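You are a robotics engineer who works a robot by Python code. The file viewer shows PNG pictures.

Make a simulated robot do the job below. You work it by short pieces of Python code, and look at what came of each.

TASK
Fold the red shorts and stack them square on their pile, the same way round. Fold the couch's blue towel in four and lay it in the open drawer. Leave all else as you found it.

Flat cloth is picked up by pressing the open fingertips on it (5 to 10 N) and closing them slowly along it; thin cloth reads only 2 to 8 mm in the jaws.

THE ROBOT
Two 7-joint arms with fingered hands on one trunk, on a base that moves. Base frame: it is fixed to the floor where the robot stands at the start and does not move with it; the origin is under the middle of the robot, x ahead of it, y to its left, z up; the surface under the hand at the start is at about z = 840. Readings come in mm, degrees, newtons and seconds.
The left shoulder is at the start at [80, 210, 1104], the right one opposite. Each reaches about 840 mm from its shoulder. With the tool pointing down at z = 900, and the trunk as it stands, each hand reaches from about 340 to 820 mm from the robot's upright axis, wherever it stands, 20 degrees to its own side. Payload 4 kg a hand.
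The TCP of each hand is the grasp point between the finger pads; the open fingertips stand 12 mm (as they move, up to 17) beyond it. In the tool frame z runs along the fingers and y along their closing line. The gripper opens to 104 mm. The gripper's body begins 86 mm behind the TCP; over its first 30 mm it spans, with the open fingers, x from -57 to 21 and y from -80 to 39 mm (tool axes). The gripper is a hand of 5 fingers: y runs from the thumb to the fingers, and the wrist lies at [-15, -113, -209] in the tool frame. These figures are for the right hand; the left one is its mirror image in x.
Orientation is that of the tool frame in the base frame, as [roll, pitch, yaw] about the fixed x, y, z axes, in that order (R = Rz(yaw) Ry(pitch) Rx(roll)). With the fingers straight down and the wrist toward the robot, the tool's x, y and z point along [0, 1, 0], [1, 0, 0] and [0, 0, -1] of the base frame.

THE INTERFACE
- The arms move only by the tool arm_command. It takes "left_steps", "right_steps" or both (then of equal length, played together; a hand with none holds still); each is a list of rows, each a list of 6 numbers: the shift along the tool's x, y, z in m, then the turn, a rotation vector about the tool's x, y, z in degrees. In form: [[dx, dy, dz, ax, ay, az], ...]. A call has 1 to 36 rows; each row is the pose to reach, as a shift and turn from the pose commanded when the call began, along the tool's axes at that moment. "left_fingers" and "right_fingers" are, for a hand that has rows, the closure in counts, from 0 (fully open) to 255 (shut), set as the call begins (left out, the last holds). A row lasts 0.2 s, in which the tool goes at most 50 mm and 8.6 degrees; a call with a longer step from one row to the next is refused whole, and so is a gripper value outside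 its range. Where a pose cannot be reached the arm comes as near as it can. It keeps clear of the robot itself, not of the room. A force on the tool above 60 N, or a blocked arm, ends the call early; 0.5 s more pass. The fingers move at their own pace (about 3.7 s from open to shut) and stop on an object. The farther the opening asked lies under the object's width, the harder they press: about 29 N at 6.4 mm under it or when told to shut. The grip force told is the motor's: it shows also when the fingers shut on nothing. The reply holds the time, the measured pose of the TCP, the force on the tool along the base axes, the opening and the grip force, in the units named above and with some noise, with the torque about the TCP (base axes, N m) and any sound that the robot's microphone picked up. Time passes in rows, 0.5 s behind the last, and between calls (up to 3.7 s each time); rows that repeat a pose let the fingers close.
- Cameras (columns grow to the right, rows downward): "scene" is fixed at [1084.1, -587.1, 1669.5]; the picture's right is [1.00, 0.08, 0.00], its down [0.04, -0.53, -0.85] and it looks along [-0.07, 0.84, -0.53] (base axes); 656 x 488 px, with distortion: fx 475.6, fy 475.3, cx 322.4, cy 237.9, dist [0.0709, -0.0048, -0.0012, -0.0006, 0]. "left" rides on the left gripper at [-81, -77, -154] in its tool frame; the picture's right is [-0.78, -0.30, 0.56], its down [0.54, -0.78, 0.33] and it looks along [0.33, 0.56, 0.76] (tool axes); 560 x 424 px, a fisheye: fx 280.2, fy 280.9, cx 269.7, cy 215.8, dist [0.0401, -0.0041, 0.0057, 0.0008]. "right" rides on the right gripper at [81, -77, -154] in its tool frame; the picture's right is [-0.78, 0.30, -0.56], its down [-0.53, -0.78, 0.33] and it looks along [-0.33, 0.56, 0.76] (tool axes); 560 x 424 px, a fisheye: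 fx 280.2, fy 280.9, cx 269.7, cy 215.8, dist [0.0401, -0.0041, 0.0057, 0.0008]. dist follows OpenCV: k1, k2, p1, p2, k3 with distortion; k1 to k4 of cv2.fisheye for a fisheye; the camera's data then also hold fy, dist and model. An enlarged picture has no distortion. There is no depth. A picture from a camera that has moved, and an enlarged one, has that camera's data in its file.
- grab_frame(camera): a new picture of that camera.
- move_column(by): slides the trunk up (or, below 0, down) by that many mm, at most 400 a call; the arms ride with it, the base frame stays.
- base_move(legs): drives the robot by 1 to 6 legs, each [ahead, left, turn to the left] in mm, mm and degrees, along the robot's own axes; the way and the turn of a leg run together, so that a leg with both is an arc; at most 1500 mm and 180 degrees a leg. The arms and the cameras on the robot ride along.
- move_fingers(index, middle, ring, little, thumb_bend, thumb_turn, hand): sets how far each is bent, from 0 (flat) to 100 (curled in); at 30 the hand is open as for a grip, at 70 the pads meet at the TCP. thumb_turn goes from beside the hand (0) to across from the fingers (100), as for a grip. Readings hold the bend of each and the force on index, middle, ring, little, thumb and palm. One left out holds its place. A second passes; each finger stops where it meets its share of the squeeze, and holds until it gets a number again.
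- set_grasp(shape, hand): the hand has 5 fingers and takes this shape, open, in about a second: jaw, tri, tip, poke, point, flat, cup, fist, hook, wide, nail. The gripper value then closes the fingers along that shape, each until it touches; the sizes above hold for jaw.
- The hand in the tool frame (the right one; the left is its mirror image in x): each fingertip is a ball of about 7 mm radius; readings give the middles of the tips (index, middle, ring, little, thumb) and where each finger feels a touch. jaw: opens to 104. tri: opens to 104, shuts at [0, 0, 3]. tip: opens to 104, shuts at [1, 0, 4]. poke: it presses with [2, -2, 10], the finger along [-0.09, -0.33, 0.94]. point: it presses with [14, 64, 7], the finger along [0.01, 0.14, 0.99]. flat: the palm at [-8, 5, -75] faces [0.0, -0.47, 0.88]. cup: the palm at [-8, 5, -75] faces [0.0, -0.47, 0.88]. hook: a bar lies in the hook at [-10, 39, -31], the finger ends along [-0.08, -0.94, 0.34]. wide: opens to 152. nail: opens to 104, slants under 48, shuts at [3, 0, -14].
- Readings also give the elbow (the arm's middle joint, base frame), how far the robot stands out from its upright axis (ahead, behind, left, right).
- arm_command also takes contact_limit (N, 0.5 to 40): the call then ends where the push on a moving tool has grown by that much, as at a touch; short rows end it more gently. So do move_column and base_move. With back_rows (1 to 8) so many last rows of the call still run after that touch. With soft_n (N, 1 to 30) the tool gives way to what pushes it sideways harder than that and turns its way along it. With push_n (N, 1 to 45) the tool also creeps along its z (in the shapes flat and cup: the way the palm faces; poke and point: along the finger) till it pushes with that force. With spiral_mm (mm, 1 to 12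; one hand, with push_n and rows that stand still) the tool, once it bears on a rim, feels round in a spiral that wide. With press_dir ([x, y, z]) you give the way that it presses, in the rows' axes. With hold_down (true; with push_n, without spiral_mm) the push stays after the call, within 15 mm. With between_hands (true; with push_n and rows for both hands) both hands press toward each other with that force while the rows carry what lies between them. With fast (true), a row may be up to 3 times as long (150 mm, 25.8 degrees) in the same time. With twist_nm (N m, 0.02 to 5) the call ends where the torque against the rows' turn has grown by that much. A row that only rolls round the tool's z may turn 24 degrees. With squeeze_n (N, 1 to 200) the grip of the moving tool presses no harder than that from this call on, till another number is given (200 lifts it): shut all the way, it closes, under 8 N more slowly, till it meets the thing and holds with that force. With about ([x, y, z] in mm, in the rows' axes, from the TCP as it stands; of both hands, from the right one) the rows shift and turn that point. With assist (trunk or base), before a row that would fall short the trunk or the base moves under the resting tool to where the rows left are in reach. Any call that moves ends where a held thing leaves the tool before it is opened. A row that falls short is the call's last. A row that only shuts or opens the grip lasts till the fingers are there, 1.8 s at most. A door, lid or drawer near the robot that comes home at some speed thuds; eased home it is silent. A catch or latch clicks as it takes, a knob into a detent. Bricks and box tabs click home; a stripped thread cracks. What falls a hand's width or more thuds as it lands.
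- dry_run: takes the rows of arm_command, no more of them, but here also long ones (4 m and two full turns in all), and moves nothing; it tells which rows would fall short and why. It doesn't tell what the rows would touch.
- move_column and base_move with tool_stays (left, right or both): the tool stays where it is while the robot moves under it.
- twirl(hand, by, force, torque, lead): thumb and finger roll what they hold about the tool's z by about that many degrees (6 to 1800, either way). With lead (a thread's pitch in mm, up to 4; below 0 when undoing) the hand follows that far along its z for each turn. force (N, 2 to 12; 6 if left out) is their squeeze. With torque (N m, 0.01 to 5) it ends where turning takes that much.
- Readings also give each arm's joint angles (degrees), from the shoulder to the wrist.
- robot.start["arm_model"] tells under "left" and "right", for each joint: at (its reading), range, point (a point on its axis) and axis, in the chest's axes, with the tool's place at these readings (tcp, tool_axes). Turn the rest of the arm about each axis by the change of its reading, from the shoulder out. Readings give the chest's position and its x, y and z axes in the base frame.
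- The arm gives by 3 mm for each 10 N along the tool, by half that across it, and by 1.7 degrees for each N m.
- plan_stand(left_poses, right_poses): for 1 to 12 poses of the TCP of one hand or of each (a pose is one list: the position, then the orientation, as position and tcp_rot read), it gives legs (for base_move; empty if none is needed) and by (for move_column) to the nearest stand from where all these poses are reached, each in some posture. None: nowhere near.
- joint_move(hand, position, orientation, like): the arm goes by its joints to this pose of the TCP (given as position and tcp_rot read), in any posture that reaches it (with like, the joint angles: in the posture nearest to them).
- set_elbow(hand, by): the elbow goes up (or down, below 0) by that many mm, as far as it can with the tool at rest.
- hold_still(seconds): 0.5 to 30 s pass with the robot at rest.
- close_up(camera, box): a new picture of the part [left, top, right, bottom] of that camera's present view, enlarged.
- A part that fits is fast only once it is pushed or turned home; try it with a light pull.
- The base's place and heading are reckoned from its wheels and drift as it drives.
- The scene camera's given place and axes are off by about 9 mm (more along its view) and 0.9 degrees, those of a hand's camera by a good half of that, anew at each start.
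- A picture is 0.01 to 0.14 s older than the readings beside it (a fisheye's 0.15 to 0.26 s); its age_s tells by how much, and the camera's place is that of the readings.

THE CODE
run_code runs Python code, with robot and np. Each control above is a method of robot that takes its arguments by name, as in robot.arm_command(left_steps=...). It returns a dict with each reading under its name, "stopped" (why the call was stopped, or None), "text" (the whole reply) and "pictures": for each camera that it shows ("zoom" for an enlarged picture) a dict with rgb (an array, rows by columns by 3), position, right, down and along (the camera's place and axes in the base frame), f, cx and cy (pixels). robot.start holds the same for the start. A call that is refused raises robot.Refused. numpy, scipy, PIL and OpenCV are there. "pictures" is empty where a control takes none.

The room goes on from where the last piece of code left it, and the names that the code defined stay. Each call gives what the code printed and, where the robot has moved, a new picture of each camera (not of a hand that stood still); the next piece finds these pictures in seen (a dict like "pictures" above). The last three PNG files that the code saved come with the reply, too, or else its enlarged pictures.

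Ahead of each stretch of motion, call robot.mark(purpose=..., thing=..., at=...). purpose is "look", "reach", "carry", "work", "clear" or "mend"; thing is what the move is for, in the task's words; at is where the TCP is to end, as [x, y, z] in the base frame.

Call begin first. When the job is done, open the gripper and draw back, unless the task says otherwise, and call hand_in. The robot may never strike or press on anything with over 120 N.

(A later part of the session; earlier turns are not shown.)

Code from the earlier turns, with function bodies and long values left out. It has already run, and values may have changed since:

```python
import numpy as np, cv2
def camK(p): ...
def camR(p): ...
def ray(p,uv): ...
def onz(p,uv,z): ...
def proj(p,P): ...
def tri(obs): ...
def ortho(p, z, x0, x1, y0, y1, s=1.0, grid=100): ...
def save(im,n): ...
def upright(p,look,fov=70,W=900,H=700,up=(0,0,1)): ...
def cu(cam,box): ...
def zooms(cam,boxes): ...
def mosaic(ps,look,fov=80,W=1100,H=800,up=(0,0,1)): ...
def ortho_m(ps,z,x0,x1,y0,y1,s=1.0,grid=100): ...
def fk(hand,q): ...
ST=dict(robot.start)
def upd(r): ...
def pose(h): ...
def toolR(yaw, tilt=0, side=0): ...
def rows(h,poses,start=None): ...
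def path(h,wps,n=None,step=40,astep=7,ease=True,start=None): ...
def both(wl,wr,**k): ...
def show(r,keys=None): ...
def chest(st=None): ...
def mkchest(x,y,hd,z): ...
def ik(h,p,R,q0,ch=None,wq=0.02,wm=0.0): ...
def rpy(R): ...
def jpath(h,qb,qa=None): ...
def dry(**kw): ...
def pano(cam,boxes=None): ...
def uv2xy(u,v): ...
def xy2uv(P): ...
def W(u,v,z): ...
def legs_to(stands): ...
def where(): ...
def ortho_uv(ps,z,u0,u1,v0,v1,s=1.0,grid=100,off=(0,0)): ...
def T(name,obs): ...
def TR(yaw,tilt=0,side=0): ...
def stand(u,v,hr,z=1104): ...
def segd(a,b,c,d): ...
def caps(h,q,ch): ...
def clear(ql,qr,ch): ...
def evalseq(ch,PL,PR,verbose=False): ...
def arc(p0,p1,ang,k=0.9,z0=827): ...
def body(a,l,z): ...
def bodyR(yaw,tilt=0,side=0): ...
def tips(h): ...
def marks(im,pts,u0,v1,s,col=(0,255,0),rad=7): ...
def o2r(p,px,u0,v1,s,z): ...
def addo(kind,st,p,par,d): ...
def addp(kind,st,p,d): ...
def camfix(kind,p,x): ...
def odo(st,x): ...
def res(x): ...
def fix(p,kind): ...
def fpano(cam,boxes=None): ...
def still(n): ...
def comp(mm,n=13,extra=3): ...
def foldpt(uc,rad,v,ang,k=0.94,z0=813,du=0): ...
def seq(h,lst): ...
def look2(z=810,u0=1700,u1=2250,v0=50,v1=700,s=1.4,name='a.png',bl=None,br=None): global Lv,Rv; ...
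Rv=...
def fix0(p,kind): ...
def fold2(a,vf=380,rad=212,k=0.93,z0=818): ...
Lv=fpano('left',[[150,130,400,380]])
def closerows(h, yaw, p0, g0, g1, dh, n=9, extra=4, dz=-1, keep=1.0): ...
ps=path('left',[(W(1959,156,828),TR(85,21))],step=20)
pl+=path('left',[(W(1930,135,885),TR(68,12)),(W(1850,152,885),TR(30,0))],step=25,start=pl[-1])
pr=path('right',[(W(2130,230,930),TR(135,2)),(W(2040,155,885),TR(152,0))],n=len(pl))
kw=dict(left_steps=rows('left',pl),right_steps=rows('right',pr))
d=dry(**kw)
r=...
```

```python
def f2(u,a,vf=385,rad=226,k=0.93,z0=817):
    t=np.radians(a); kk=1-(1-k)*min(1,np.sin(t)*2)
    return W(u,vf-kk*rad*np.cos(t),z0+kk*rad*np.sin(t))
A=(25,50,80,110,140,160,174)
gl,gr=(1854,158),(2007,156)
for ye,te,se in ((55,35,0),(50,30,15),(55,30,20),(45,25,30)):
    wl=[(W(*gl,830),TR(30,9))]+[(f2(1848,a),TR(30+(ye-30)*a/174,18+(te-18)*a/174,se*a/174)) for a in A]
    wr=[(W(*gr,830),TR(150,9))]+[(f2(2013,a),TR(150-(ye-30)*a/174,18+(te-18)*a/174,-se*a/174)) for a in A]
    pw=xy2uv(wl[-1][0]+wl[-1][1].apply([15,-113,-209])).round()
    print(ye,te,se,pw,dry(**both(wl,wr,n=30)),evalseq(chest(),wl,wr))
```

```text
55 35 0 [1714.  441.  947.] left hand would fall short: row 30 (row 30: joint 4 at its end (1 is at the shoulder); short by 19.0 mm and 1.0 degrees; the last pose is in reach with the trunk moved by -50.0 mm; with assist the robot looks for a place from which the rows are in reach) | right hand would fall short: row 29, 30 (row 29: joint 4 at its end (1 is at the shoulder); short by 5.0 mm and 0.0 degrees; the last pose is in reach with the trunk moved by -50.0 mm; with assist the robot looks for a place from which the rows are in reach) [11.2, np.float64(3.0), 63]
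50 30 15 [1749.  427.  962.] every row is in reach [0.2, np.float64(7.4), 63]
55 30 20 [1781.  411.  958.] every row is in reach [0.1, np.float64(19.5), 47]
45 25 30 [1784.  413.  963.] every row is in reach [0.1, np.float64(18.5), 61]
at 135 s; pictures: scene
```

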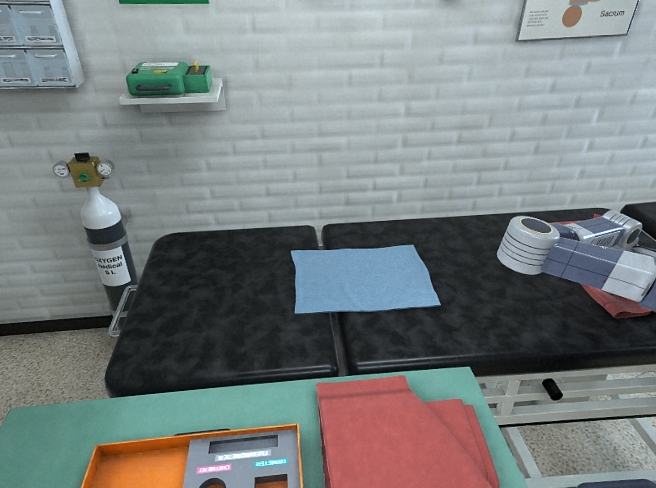

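```python
robot.mark(purpose='reach',thing='red shorts',at=[float(a) for a in W(*gl,816)])
kw=both([(W(*gl,828),TR(30,8.5))],[(W(*gr,828),TR(150,8.5))],step=22)
r=upd(robot.arm_command(**kw)); print(r['stopped'])
r=upd(robot.arm_command(left_steps=still(8),right_steps=still(8),push_n=6)); print(r['stopped']); where(); print(xy2uv(tips('left')).round(),xy2uv(tips('right')).round())
a=cu('left',[170,130,400,360]); b=cu('right',[150,130,380,360]); save(np.hstack([a['rgb'],b['rgb']]),'a.png')
```

```text
None
None
robot uv [1946. -231.] 90.1 chest z 1103.4
  left [1855.3  158.7  816.8] [171.7, -0.1, 129.0] F [-1.8, -0.9, 5.7] w 44.1 elbow [1461.  -27. 1079.] q [62.5, 83.9, -110.8, 119.7, 72.9, -30.0, 1.2]
  right [2005.2  156.9  816.8] [171.4, -0.1, -111.0] F [-0.5, -1.6, 7.5] w 46.5 elbow [2400.  -44.  966.] q [61.9, 62.0, -99.4, 119.6, 62.8, -50.5, -2.1]
[[1884.  169.  817.]
 [1875.  183.  817.]
 [1866.  198.  821.]
 [1859.  209.  833.]
 [1830.  144.  809.]] [[1977.  167.  817.]
 [1984.  181.  818.]
 [1991.  197.  821.]
 [2001.  210.  833.]
 [2030.  141.  809.]]
at 139 s; pictures: scene, right, left, a.png
```

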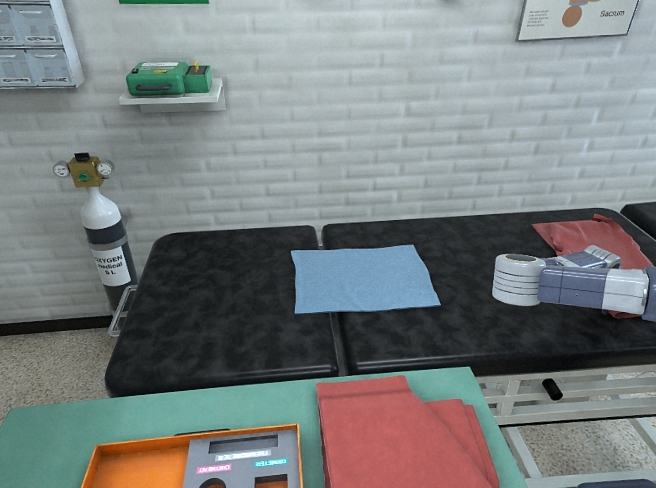

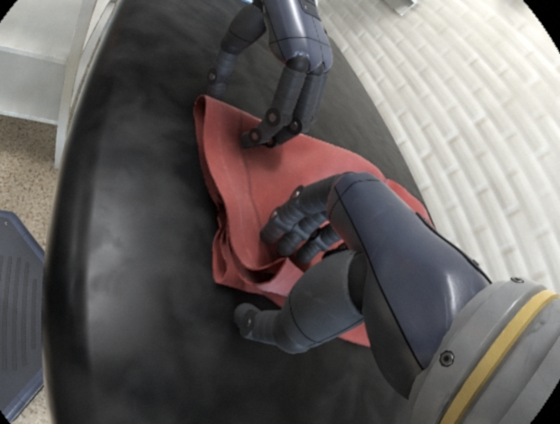

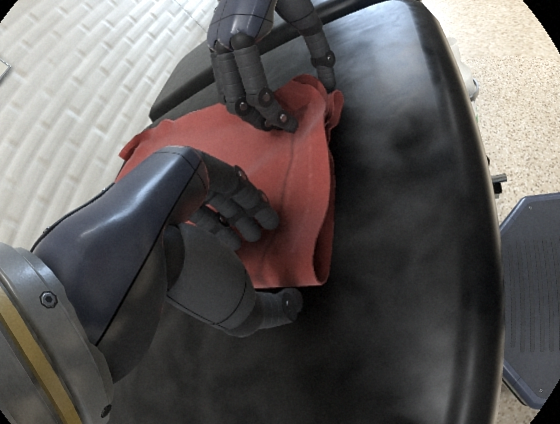

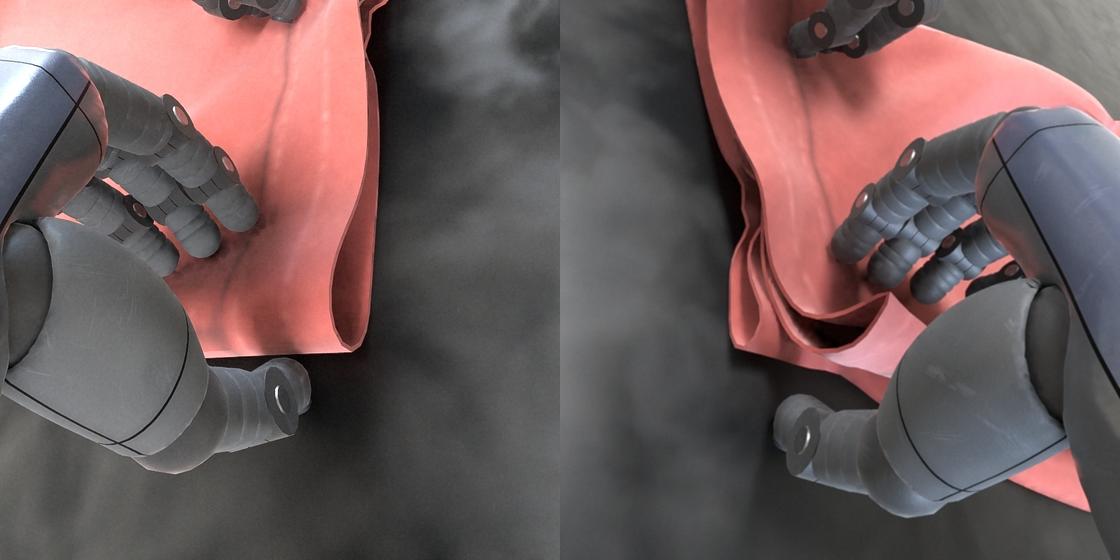

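```python
pl=closerows('left',30,xy2uv(ST['left_position']),29,13,7.5,n=7,extra=4,keep=0.2)
pr=closerows('right',150,xy2uv(ST['right_position']),30,13,7.5,n=7,extra=4,keep=0.55)
kw=dict(left_steps=rows('left',pl),right_steps=rows('right',pr)); d=dry(**kw); print(d)
robot.mark(purpose='work',thing='red shorts',at=[float(a) for a in pl[-1][0]])
r=upd(robot.arm_command(left_fingers=255,right_fingers=255,push_n=7,**kw)); print(r['stopped']); where()
for h in('left','right'): print(ST[h+'_fingertips'],ST[h+'_gripper_force'],xy2uv(tips(h)).round())
a=cu('left',[170,130,400,360]); b=cu('right',[150,130,380,360]); save(np.hstack([a['rgb'],b['rgb']]),'a.png')
```

```text
every row is in reach
None
robot uv [1946. -231.] 90.1 chest z 1103.3
  left [1859.4  161.4  817.2] [160.3, 0.1, 129.1] F [1.3, -0.6, 6.1] w 0.0 elbow [1450.  -63. 1060.] q [69.9, 80.0, -117.0, 119.3, 80.2, -16.0, -14.8]
  right [1997.   162.   815.9] [160.8, 0.1, -111.2] F [0.3, -0.2, 4.0] w 0.0 elbow [2401.  -86.  945.] q [70.7, 57.0, -105.9, 119.5, 64.1, -38.4, -12.4]
[[-5.2, 5.9, 4.6], [11.6, 4.0, 5.3], [27.5, 0.7, 1.5], [42.4, 2.4, -11.9], [0.7, -10.6, 3.3]] 29.3 [[1868.  160.  815.]
 [1858.  174.  814.]
 [1847.  186.  816.]
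 [1837.  197.  829.]
 [1851.  158.  811.]]
[[5.2, 2.7, 3.6], [-12.1, 3.1, 5.9], [-26.7, 0.0, -0.7], [-42.7, 1.8, -11.2], [-1.0, -10.7, 2.8]] 29.2 [[1991.  159.  813.]
 [1999.  175.  811.]
 [2011.  185.  817.]
 [2020.  198.  827.]
 [2005.  158.  810.]]
at 141 s; pictures: scene, right, left, a.png
```

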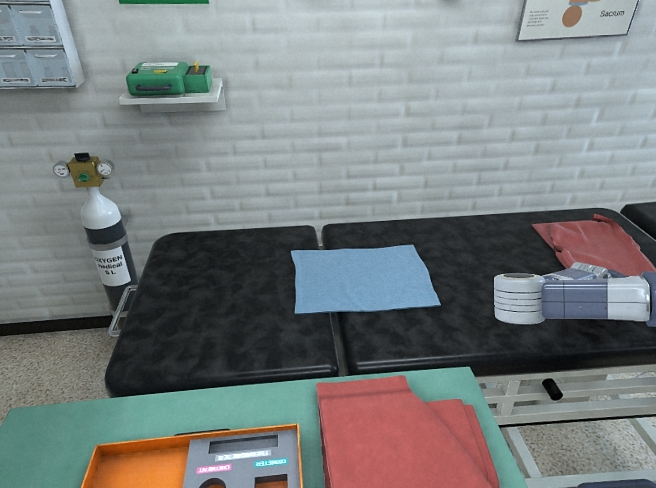

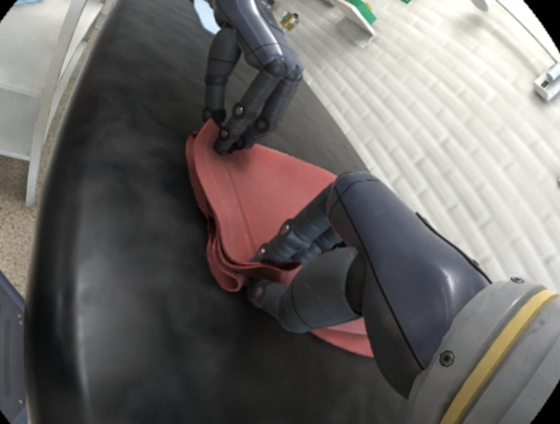

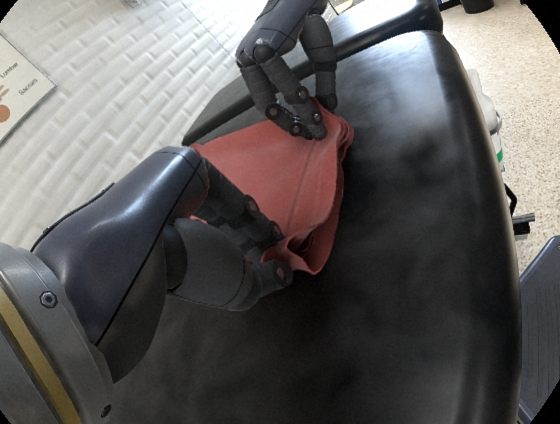

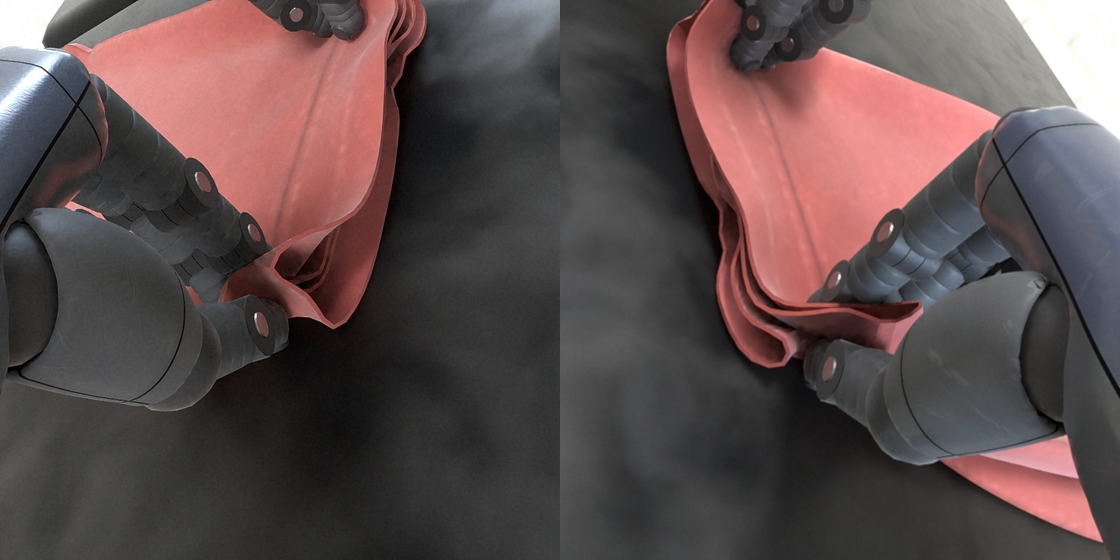

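```python
def FL(a,u=1856,**k): return (f2(u,a,**k),TR(30+20*a/174,19+8*a/174,26*a/174))
def FR(a,u=2002,**k): return (f2(u,a,**k),TR(150-20*a/174,19+8*a/174,-26*a/174))
kw=both([FL(12,k=0.98),FL(28,k=0.97)],[FR(12,k=0.98),FR(28,k=0.97)],step=20); d=dry(**kw); print(d)
robot.mark(purpose='work',thing='red shorts',at=[float(a) for a in FL(28)[0]])
r=upd(robot.arm_command(**kw)); print(r['stopped']); where()
a=cu('left',[170,100,450,380]); b=cu('right',[120,100,400,380]); save(np.hstack([a['rgb'],b['rgb']]),'a.png')
```

```text
every row is in reach
None
robot uv [1946. -231.] 90.1 chest z 1103.3
  left [1857.1  190.4  916.3] [160.0, -3.8, 133.6] F [4.9, -0.3, -1.3] w 0.0 elbow [1448.  -58. 1103.] q [68.9, 89.5, -97.2, 124.7, 79.3, -27.4, 2.7]
  right [2000.5  190.4  917.9] [159.8, 3.8, -115.4] F [-4.6, -1.1, -1.2] w 0.0 elbow [2405.  -39.  980.] q [61.4, 66.0, -84.5, 124.7, 66.0, -50.6, 2.9]
at 144 s; pictures: scene, right, left, a.png
```

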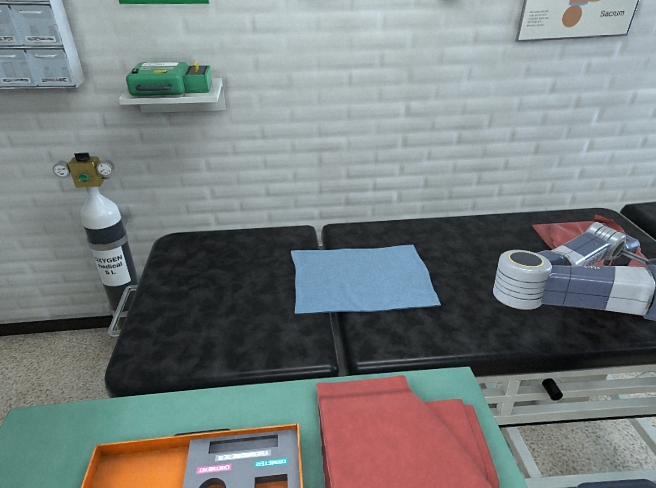

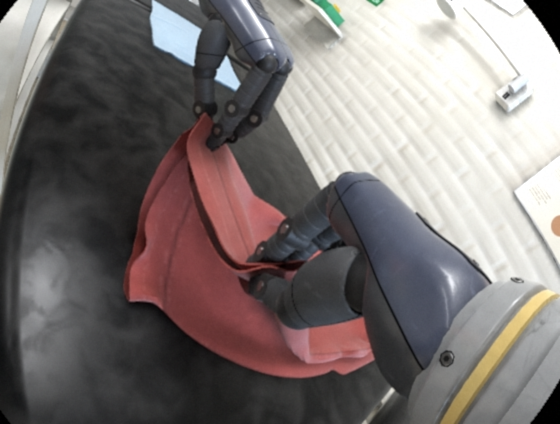

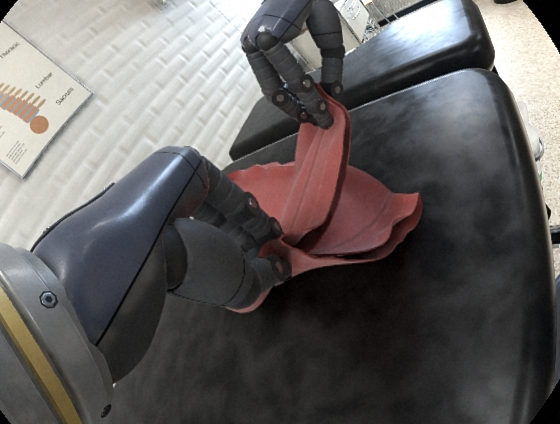

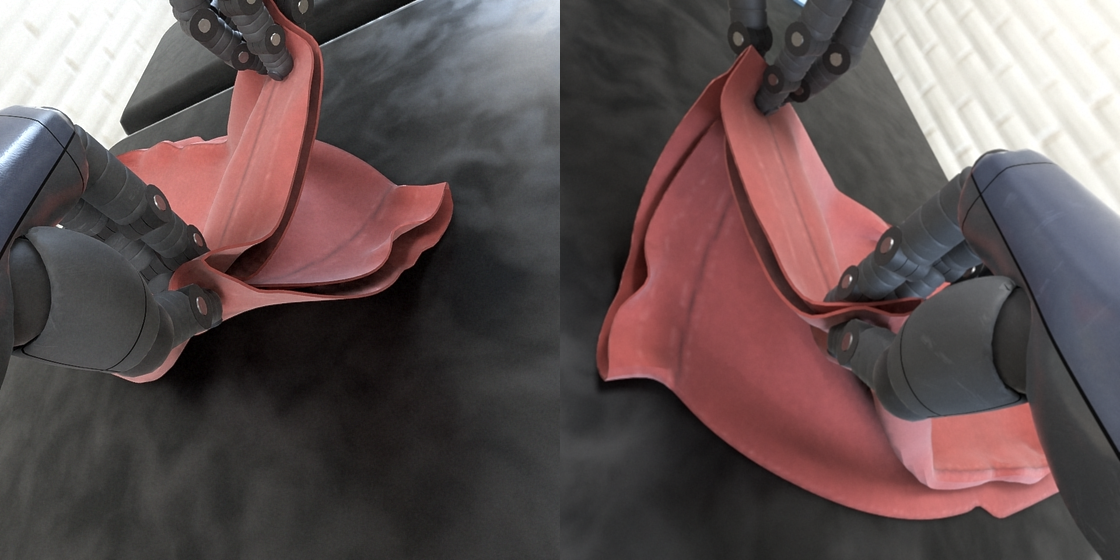

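```python
robot.mark(purpose='mend',thing='red shorts',at=[float(a) for a in W(2002,160,830)])
kw=both([(W(1860,166,865),TR(31,19)),(W(1862,158,823),TR(30,19))],[(W(2000,166,868),TR(149,19)),(W(2002,158,830),TR(150,15))],step=22)
r=upd(robot.arm_command(**kw)); print(r['stopped'])
ps=[(W(2002+2*t,158+4*t,830+22*t*t),TR(150+8*t,15-8*t)) for t in [min(1,(i+1)/10) for i in range(11)]]
r=upd(robot.arm_command(right_steps=rows('right',ps),right_fingers=80)); print(r['stopped']); where()
look2(z=806,u0=1780,u1=2150,v0=50,v1=420,s=2,bl=[[150,50,420,320]],br=[[130,130,400,400]])
save(np.hstack([Lv[1]['rgb'],Rv[1]['rgb']]),'b.png')
```

```text
None
None
robot uv [1946. -231.] 90.1 chest z 1103.9
  left [1860.2  158.1  823.2] [161.1, -0.1, 129.1] F [0.9, -0.4, 1.4] w 0.0 elbow [1450.  -69. 1052.] q [71.0, 78.4, -114.7, 120.9, 76.6, -20.0, -11.8]
  right [2004.5  162.3  851.5] [173.1, 0.5, -102.8] F [0.2, 0.2, -1.3] w 71.0 elbow [2401.  -16.  996.] q [56.9, 68.9, -91.3, 117.1, 78.0, -55.0, -11.6]
at 148 s; pictures: scene, right, left, a.png, b.png
```

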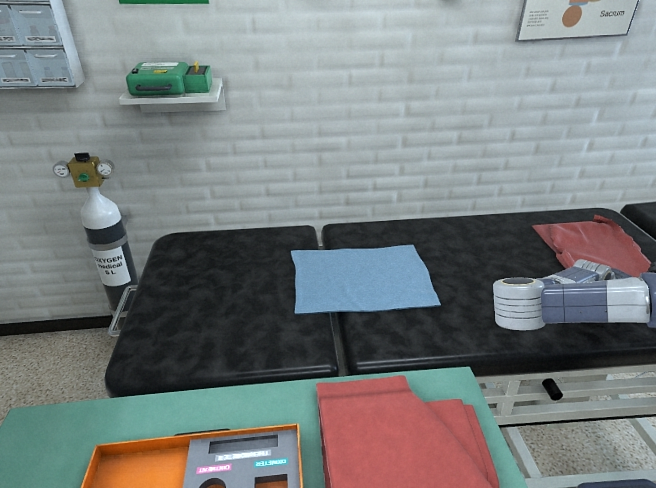

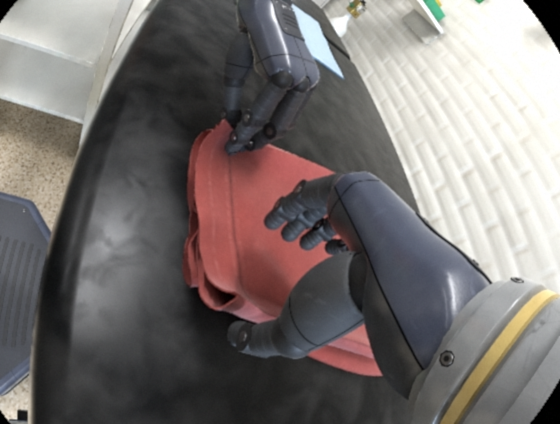

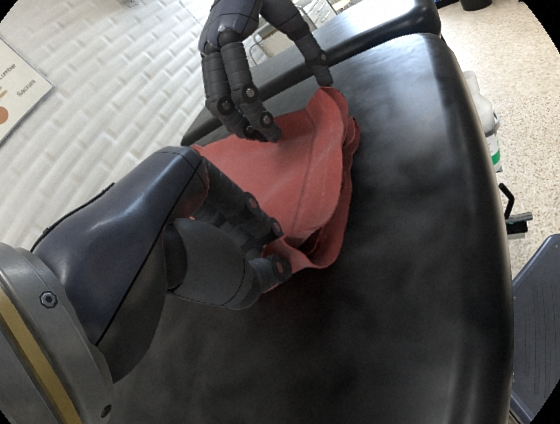

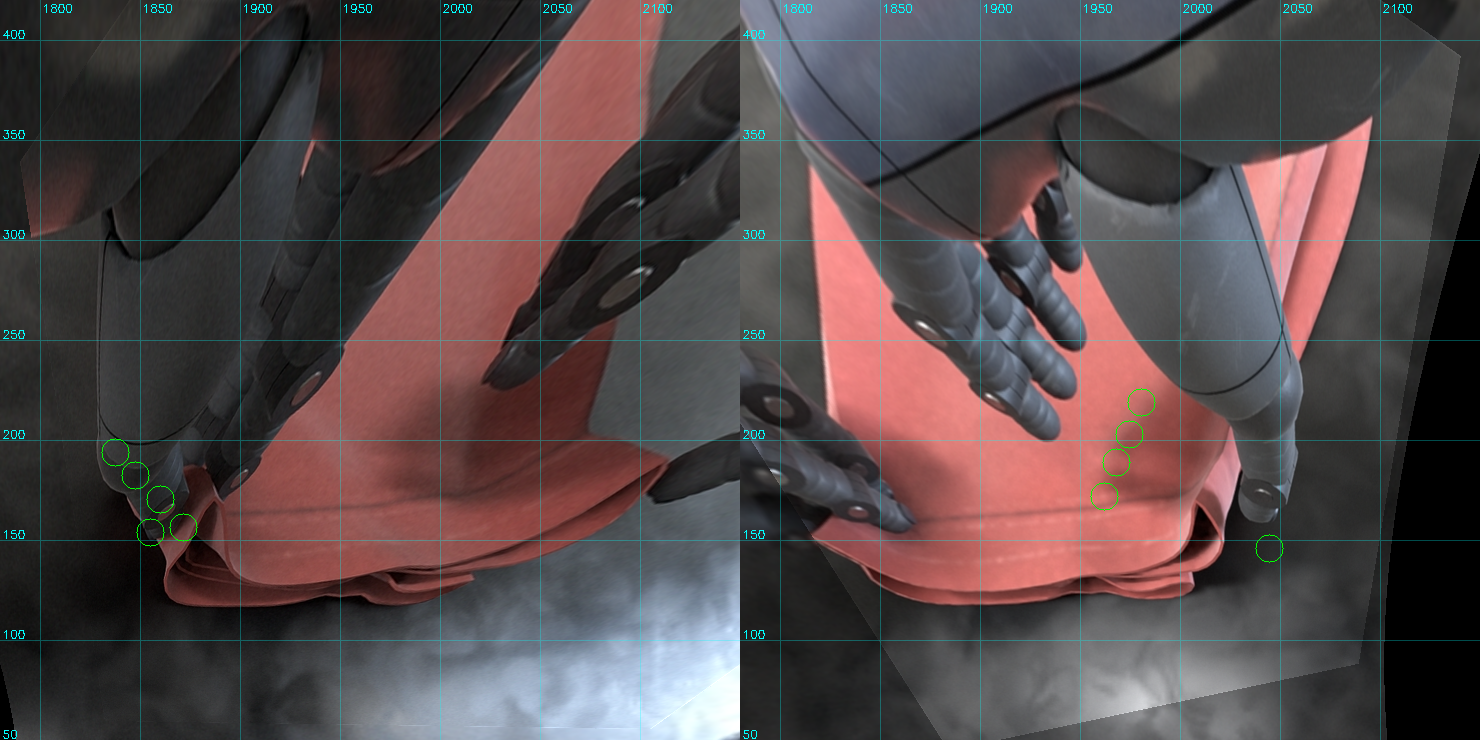

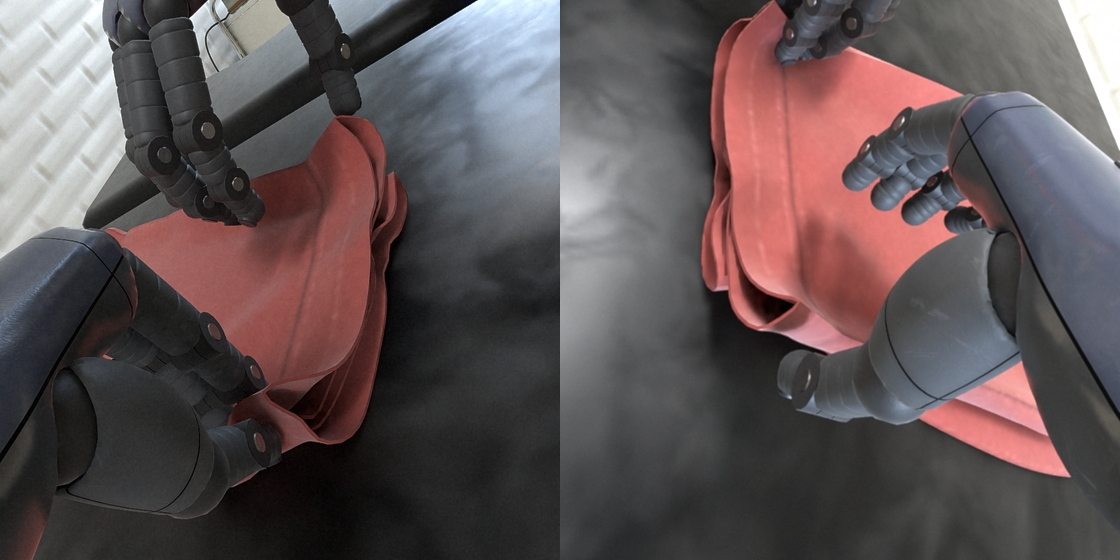

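```python
robot.mark(purpose='mend',thing='red shorts',at=[float(a) for a in W(1967,182,816)])
ps=path('right',[(W(1998,168,842),TR(160,6)),(W(1993,172,826),TR(160,5.7))],step=15)
r=upd(robot.arm_command(right_steps=rows('right',ps))); print(r['stopped'])
r=upd(robot.arm_command(right_steps=still(7),push_n=7)); print(r['stopped']); where(); print(xy2uv(tips('right')).round())
b0=cu('right',[150,130,380,360])
pr=closerows('right',160,xy2uv(ST['right_position']),43,14,7.5,n=11,extra=4,keep=1.0)
d=dry(right_steps=rows('right',pr)); print(d)
if d.startswith('every'):
    r=upd(robot.arm_command(right_steps=rows('right',pr),right_fingers=255,push_n=8)); print(r['stopped']); where()
    print(ST['right_fingertips'],ST['right_gripper_force'],xy2uv(tips('right')).round())
a=cu('left',[200,50,430,280]); b=cu('right',[150,130,380,360]); save(np.hstack([b0['rgb'],a['rgb'],b['rgb']]),'a.png')
```

```text
None
None
robot uv [1946. -231.] 90.1 chest z 1103.5
  left [1860.2  157.9  823.2] [161.1, -0.1, 129.1] F [0.8, -0.1, 1.3] w 0.0 elbow [1450.  -69. 1052.] q [70.9, 78.4, -114.6, 120.9, 76.6, -20.0, -11.8]
  right [1991.6  172.3  815.1] [174.5, -0.4, -101.5] F [-0.3, 0.8, 6.9] w 70.7 elbow [2386.   -0.  985.] q [52.8, 66.3, -95.3, 111.2, 75.8, -52.3, -13.9]
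[[1949.  181.  816.]
 [1955.  198.  815.]
 [1961.  213.  818.]
 [1966.  229.  832.]
 [2032.  157.  808.]]
every row is in reach
None
robot uv [1946. -231.] 90.1 chest z 1103.4
  left [1860.2  158.   823.5] [161.1, -0.1, 129.1] F [1.0, -0.5, 1.2] w 0.0 elbow [1449.  -69. 1052.] q [71.0, 78.5, -114.6, 121.0, 76.7, -20.1, -11.7]
  right [1966.4  181.7  821.4] [162.2, 0.3, -100.8] F [0.2, -0.2, 1.1] w 0.7 elbow [2382.  -29.  949.] q [57.2, 58.5, -96.5, 110.4, 78.3, -43.4, -25.0]
[[5.8, -3.8, 2.8], [-11.6, -1.8, 3.4], [-27.8, -0.5, -1.1], [-41.4, 1.6, -12.2], [-1.6, -23.2, 2.0]] 28.9 [[1967.  175.  818.]
 [1971.  192.  818.]
 [1977.  208.  822.]
 [1983.  220.  834.]
 [1987.  176.  812.]]
at 154 s; pictures: scene, right, a.png
```

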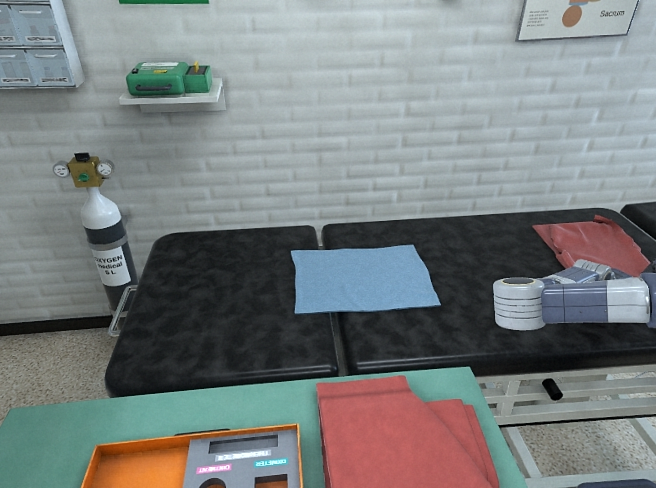

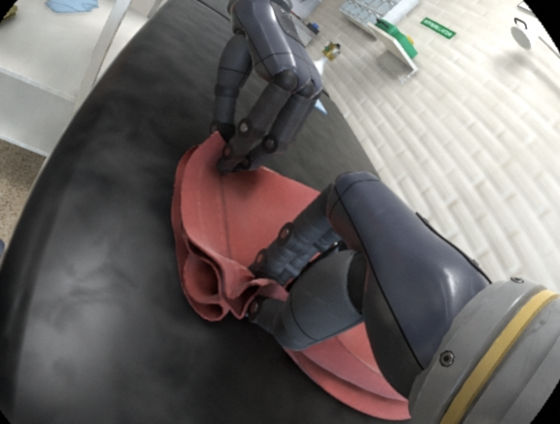

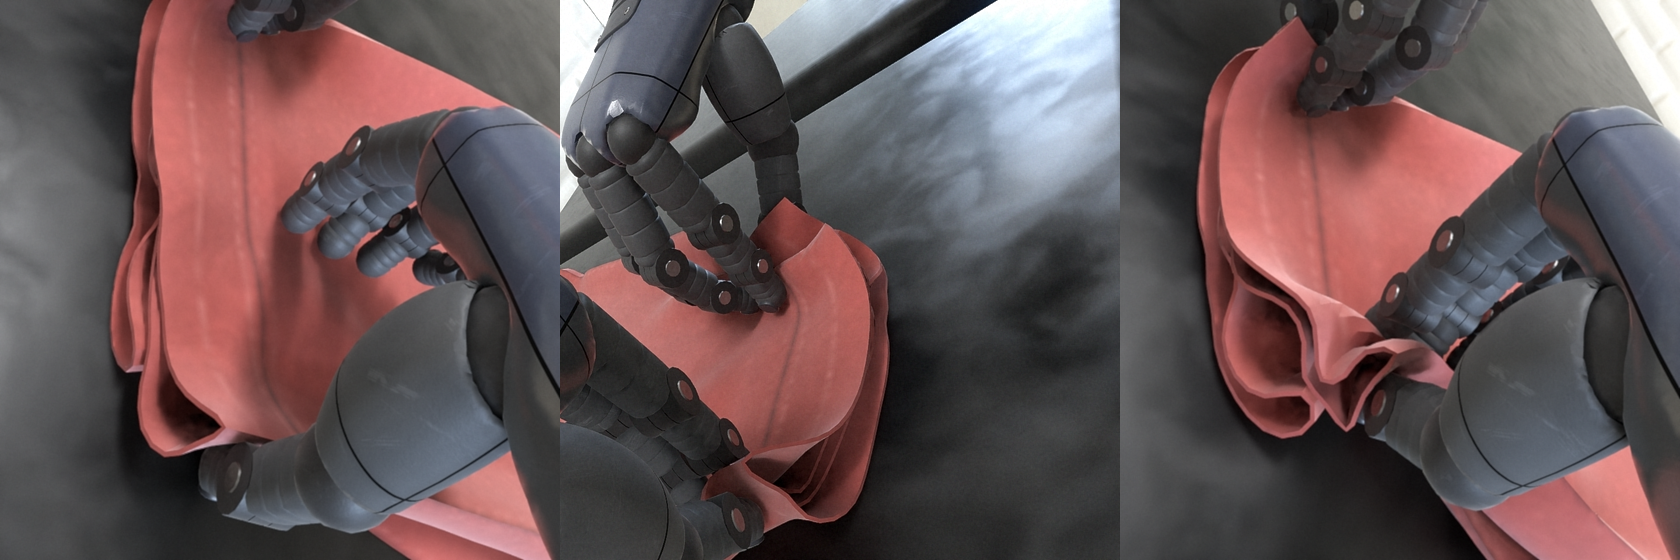

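```python
robot.mark(purpose='work',thing='red shorts',at=[float(a) for a in W(1862,172,880)])
kw=both([(W(1862,172,880),TR(32,19))],[(W(1968,196,878),TR(158,18))],step=16); d=dry(**kw); print(d)
r=upd(robot.arm_command(**kw)); print(r['stopped']); where(); print(ST['right_fingertips'])
a=cu('left',[200,50,450,330]); b=cu('right',[120,130,400,410]); save(np.hstack([a['rgb'],b['rgb']]),'a.png')
```

```text
every row is in reach
None
robot uv [1946. -231.] 90.1 chest z 1103.6
  left [1861.7  172.6  880.1] [161.2, 0.0, 130.6] F [1.2, 0.2, -1.9] w 0.0 elbow [1449.  -59. 1087.] q [69.0, 85.9, -104.0, 123.3, 83.6, -24.8, -5.8]
  right [1967.6  195.3  877.6] [161.9, -0.1, -102.7] F [0.3, -0.3, -2.1] w 0.0 elbow [2385.   -7.  974.] q [53.7, 64.6, -87.4, 112.3, 81.3, -48.0, -17.1]
[[5.7, -3.0, 2.0], [-11.9, -1.6, 3.0], [-27.8, -0.5, -1.1], [-41.4, 1.6, -12.2], [-1.4, -21.1, 2.6]]
at 157 s; pictures: scene, right, left, a.png
```

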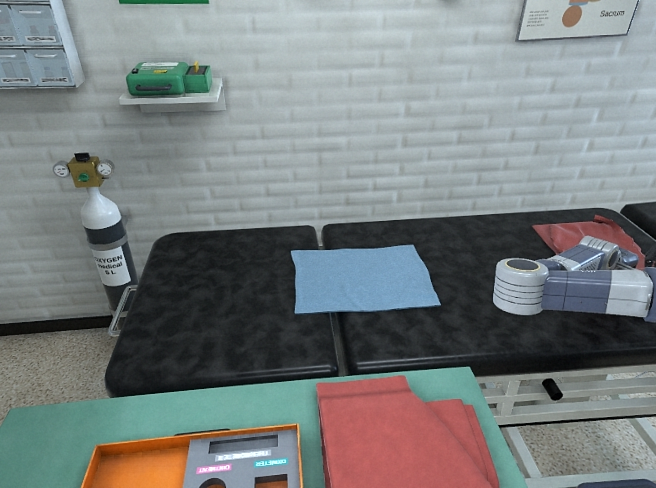

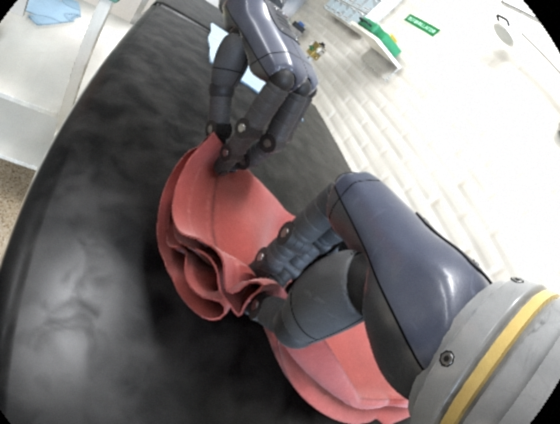

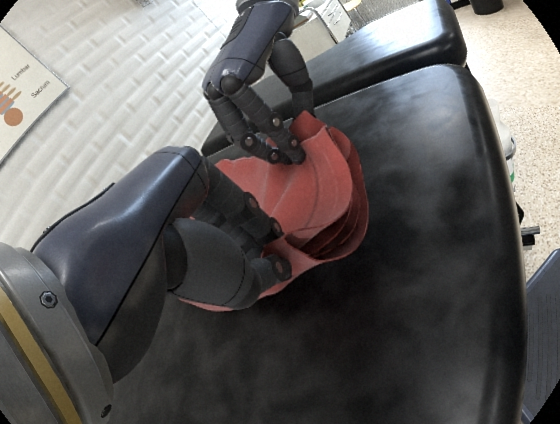

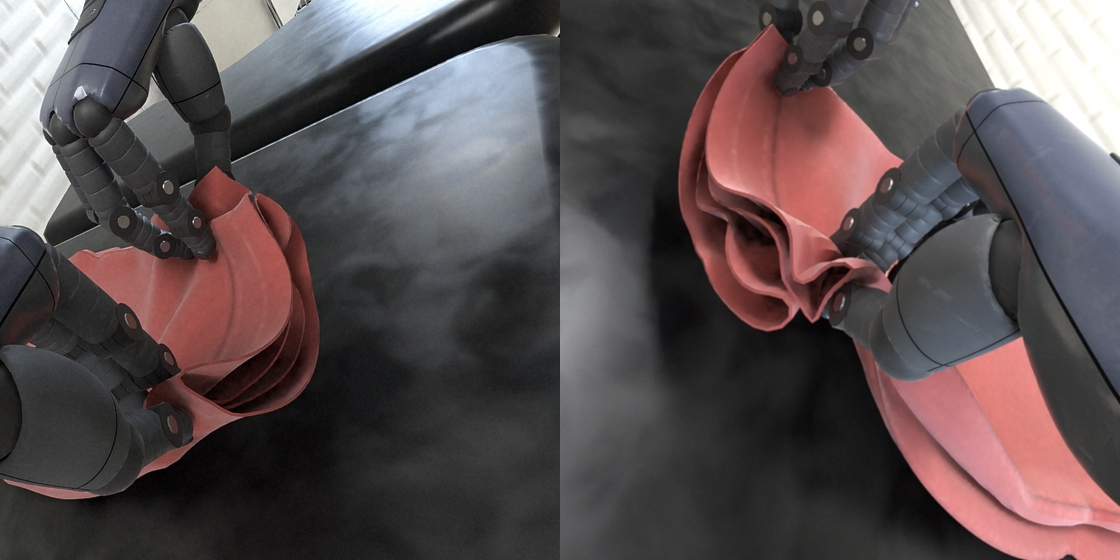

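```python
def FL(a): return (f2(1860,a,vf=380,rad=221,k=0.94),TR(32+18*a/174,19+8*a/174,26*a/174))
def FR(a): return (f2(1968+min(14,a*0.3),a,vf=380,rad=199,k=0.94),TR(158-24*a/174,18+9*a/174,-24*a/174))
A=(35,60,85,110,135,158)
kw=both([FL(a) for a in A],[FR(a) for a in A],step=27); d=dry(**kw); print(len(kw['left_steps']),d)
print(dry(**both([FL(a) for a in A+(174,)],[FR(a) for a in A+(174,)],step=27)),evalseq(chest(),[FL(a) for a in A+(174,)],[FR(a) for a in A+(174,)]))
if d.startswith('every'):
    robot.mark(purpose='work',thing='red shorts',at=[float(a) for a in FL(158)[0]])
    r=upd(robot.arm_command(**kw)); print(r['stopped']); where()
    look2(z=812,u0=1750,u1=2200,v0=250,v1=700,s=1.6)
    c=cu('scene',[500,170,656,310]); save(c['rgb'],'b.png')
```

```text
23 every row is in reach
every row is in reach [0.1, np.float64(28.3), 25]
None
robot uv [1946. -231.] 90.1 chest z 1103.7
  left [1861.6  575.8  898.2] [151.4, -20.6, 158.1] F [4.9, -0.1, 0.6] w 0.0 elbow [1630.  131. 1070.] q [17.0, 83.1, -94.7, 44.3, 66.7, -15.5, 0.9]
  right [1980.3  557.5  888.5] [151.8, 19.1, -135.0] F [-4.4, 1.1, -0.3] w 0.0 elbow [2240.  124. 1018.] q [13.2, 74.3, -75.4, 45.1, 62.5, -22.2, -14.3]
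at 170 s; pictures: scene, right, left, a.png, b.png
```

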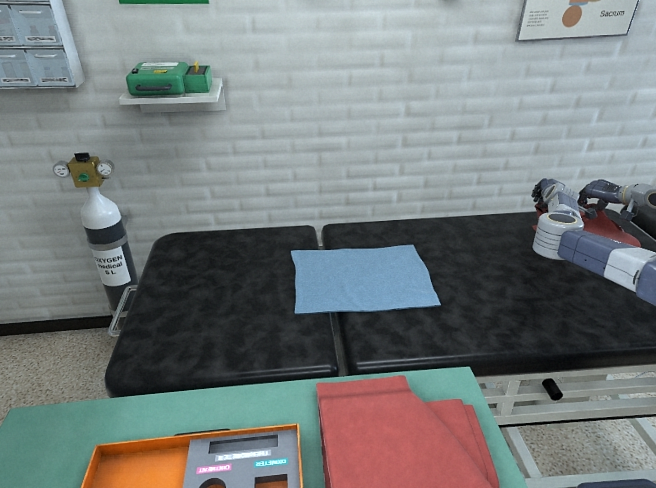

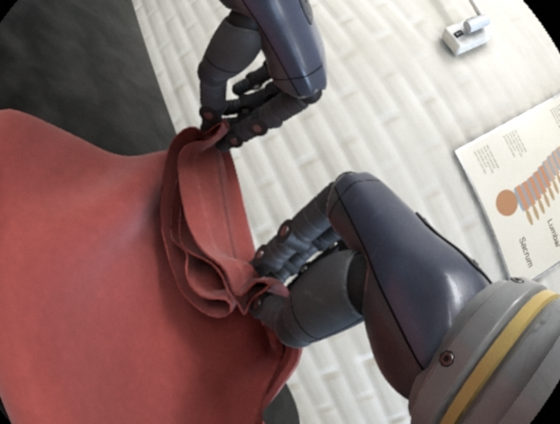

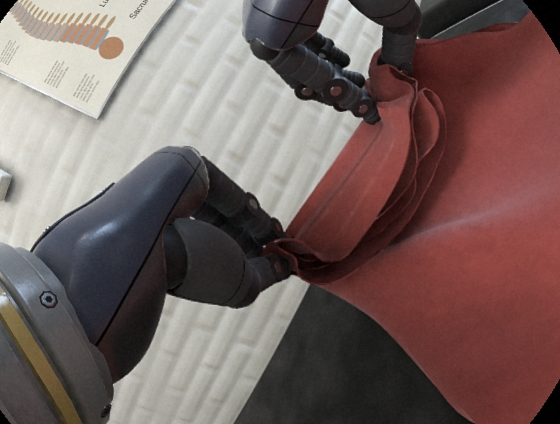

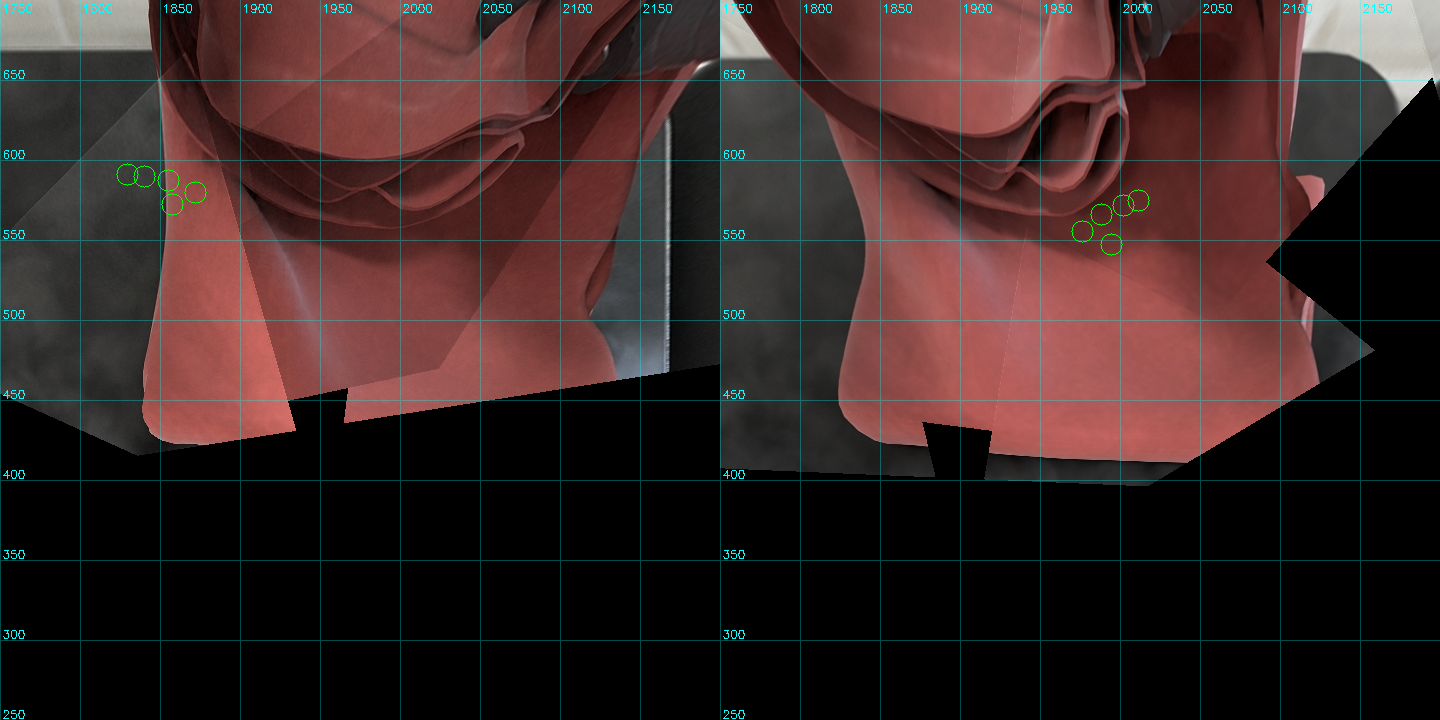

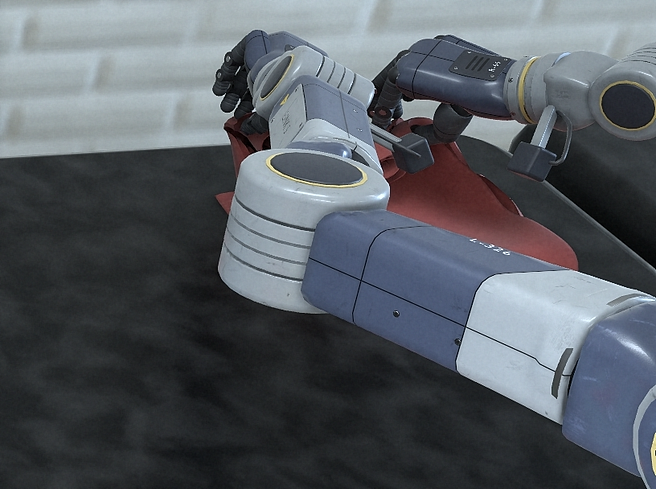

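```python
def OL(t): return TR(38+8*t,22+2*t,10*t+4)
def OR(t): return TR(149-10*t,22+2*t,-10*t-4)
wl=[(W(1862,500,968),OL(1.3)),(W(1862,425,992),OL(.6)),(W(1862,385,962),OL(.3))]
wr=[(W(1979,490,955),OR(1.3)),(W(1978,420,978),OR(.6)),(W(1978,383,952),OR(.3))]
k1l=path('left',wl,n=13); k1r=path('right',wr,n=13)
wl2=[(W(1862,445,945),OL(.5)),(W(1862,500,895),OL(.8)),(W(1862,528,848),OL(1))]
wr2=[(W(1978,441,936),OR(.5)),(W(1978,493,890),OR(.8)),(W(1978,520,848),OR(1))]
k2l=path('left',wl2,n=10,start=wl[-1]); k2r=path('right',wr2,n=10,start=wr[-1])
kw=dict(left_steps=rows('left',k1l+k2l),right_steps=rows('right',k1r+k2r)); d=dry(**kw); print(d)
if d.startswith('every'):
    robot.mark(purpose='work',thing='red shorts',at=[float(a) for a in wl2[-1][0]])
    r=upd(robot.arm_command(**kw)); print(r['stopped']); where()
    look2(z=812,u0=1750,u1=2200,v0=250,v1=700,s=1.6)
    c=cu('scene',[500,170,656,310]); save(c['rgb'],'b.png')
```

```text
every row is in reach
None
robot uv [1946. -231.] 90.1 chest z 1103.9
  left [1859.3  528.6  846.2] [155.5, -13.1, 151.2] F [3.2, -1.0, 0.4] w 0.0 elbow [1601.  110. 1032.] q [23.6, 76.2, -89.7, 50.5, 86.7, -19.3, -23.4]
  right [1980.2  519.6  846.7] [155.6, 12.9, -127.5] F [-2.4, -0.5, 1.2] w 0.0 elbow [2253.  109.  988.] q [16.6, 68.5, -70.6, 47.9, 78.1, -28.1, -33.8]
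at 179 s; pictures: scene, right, left, a.png, b.png
```

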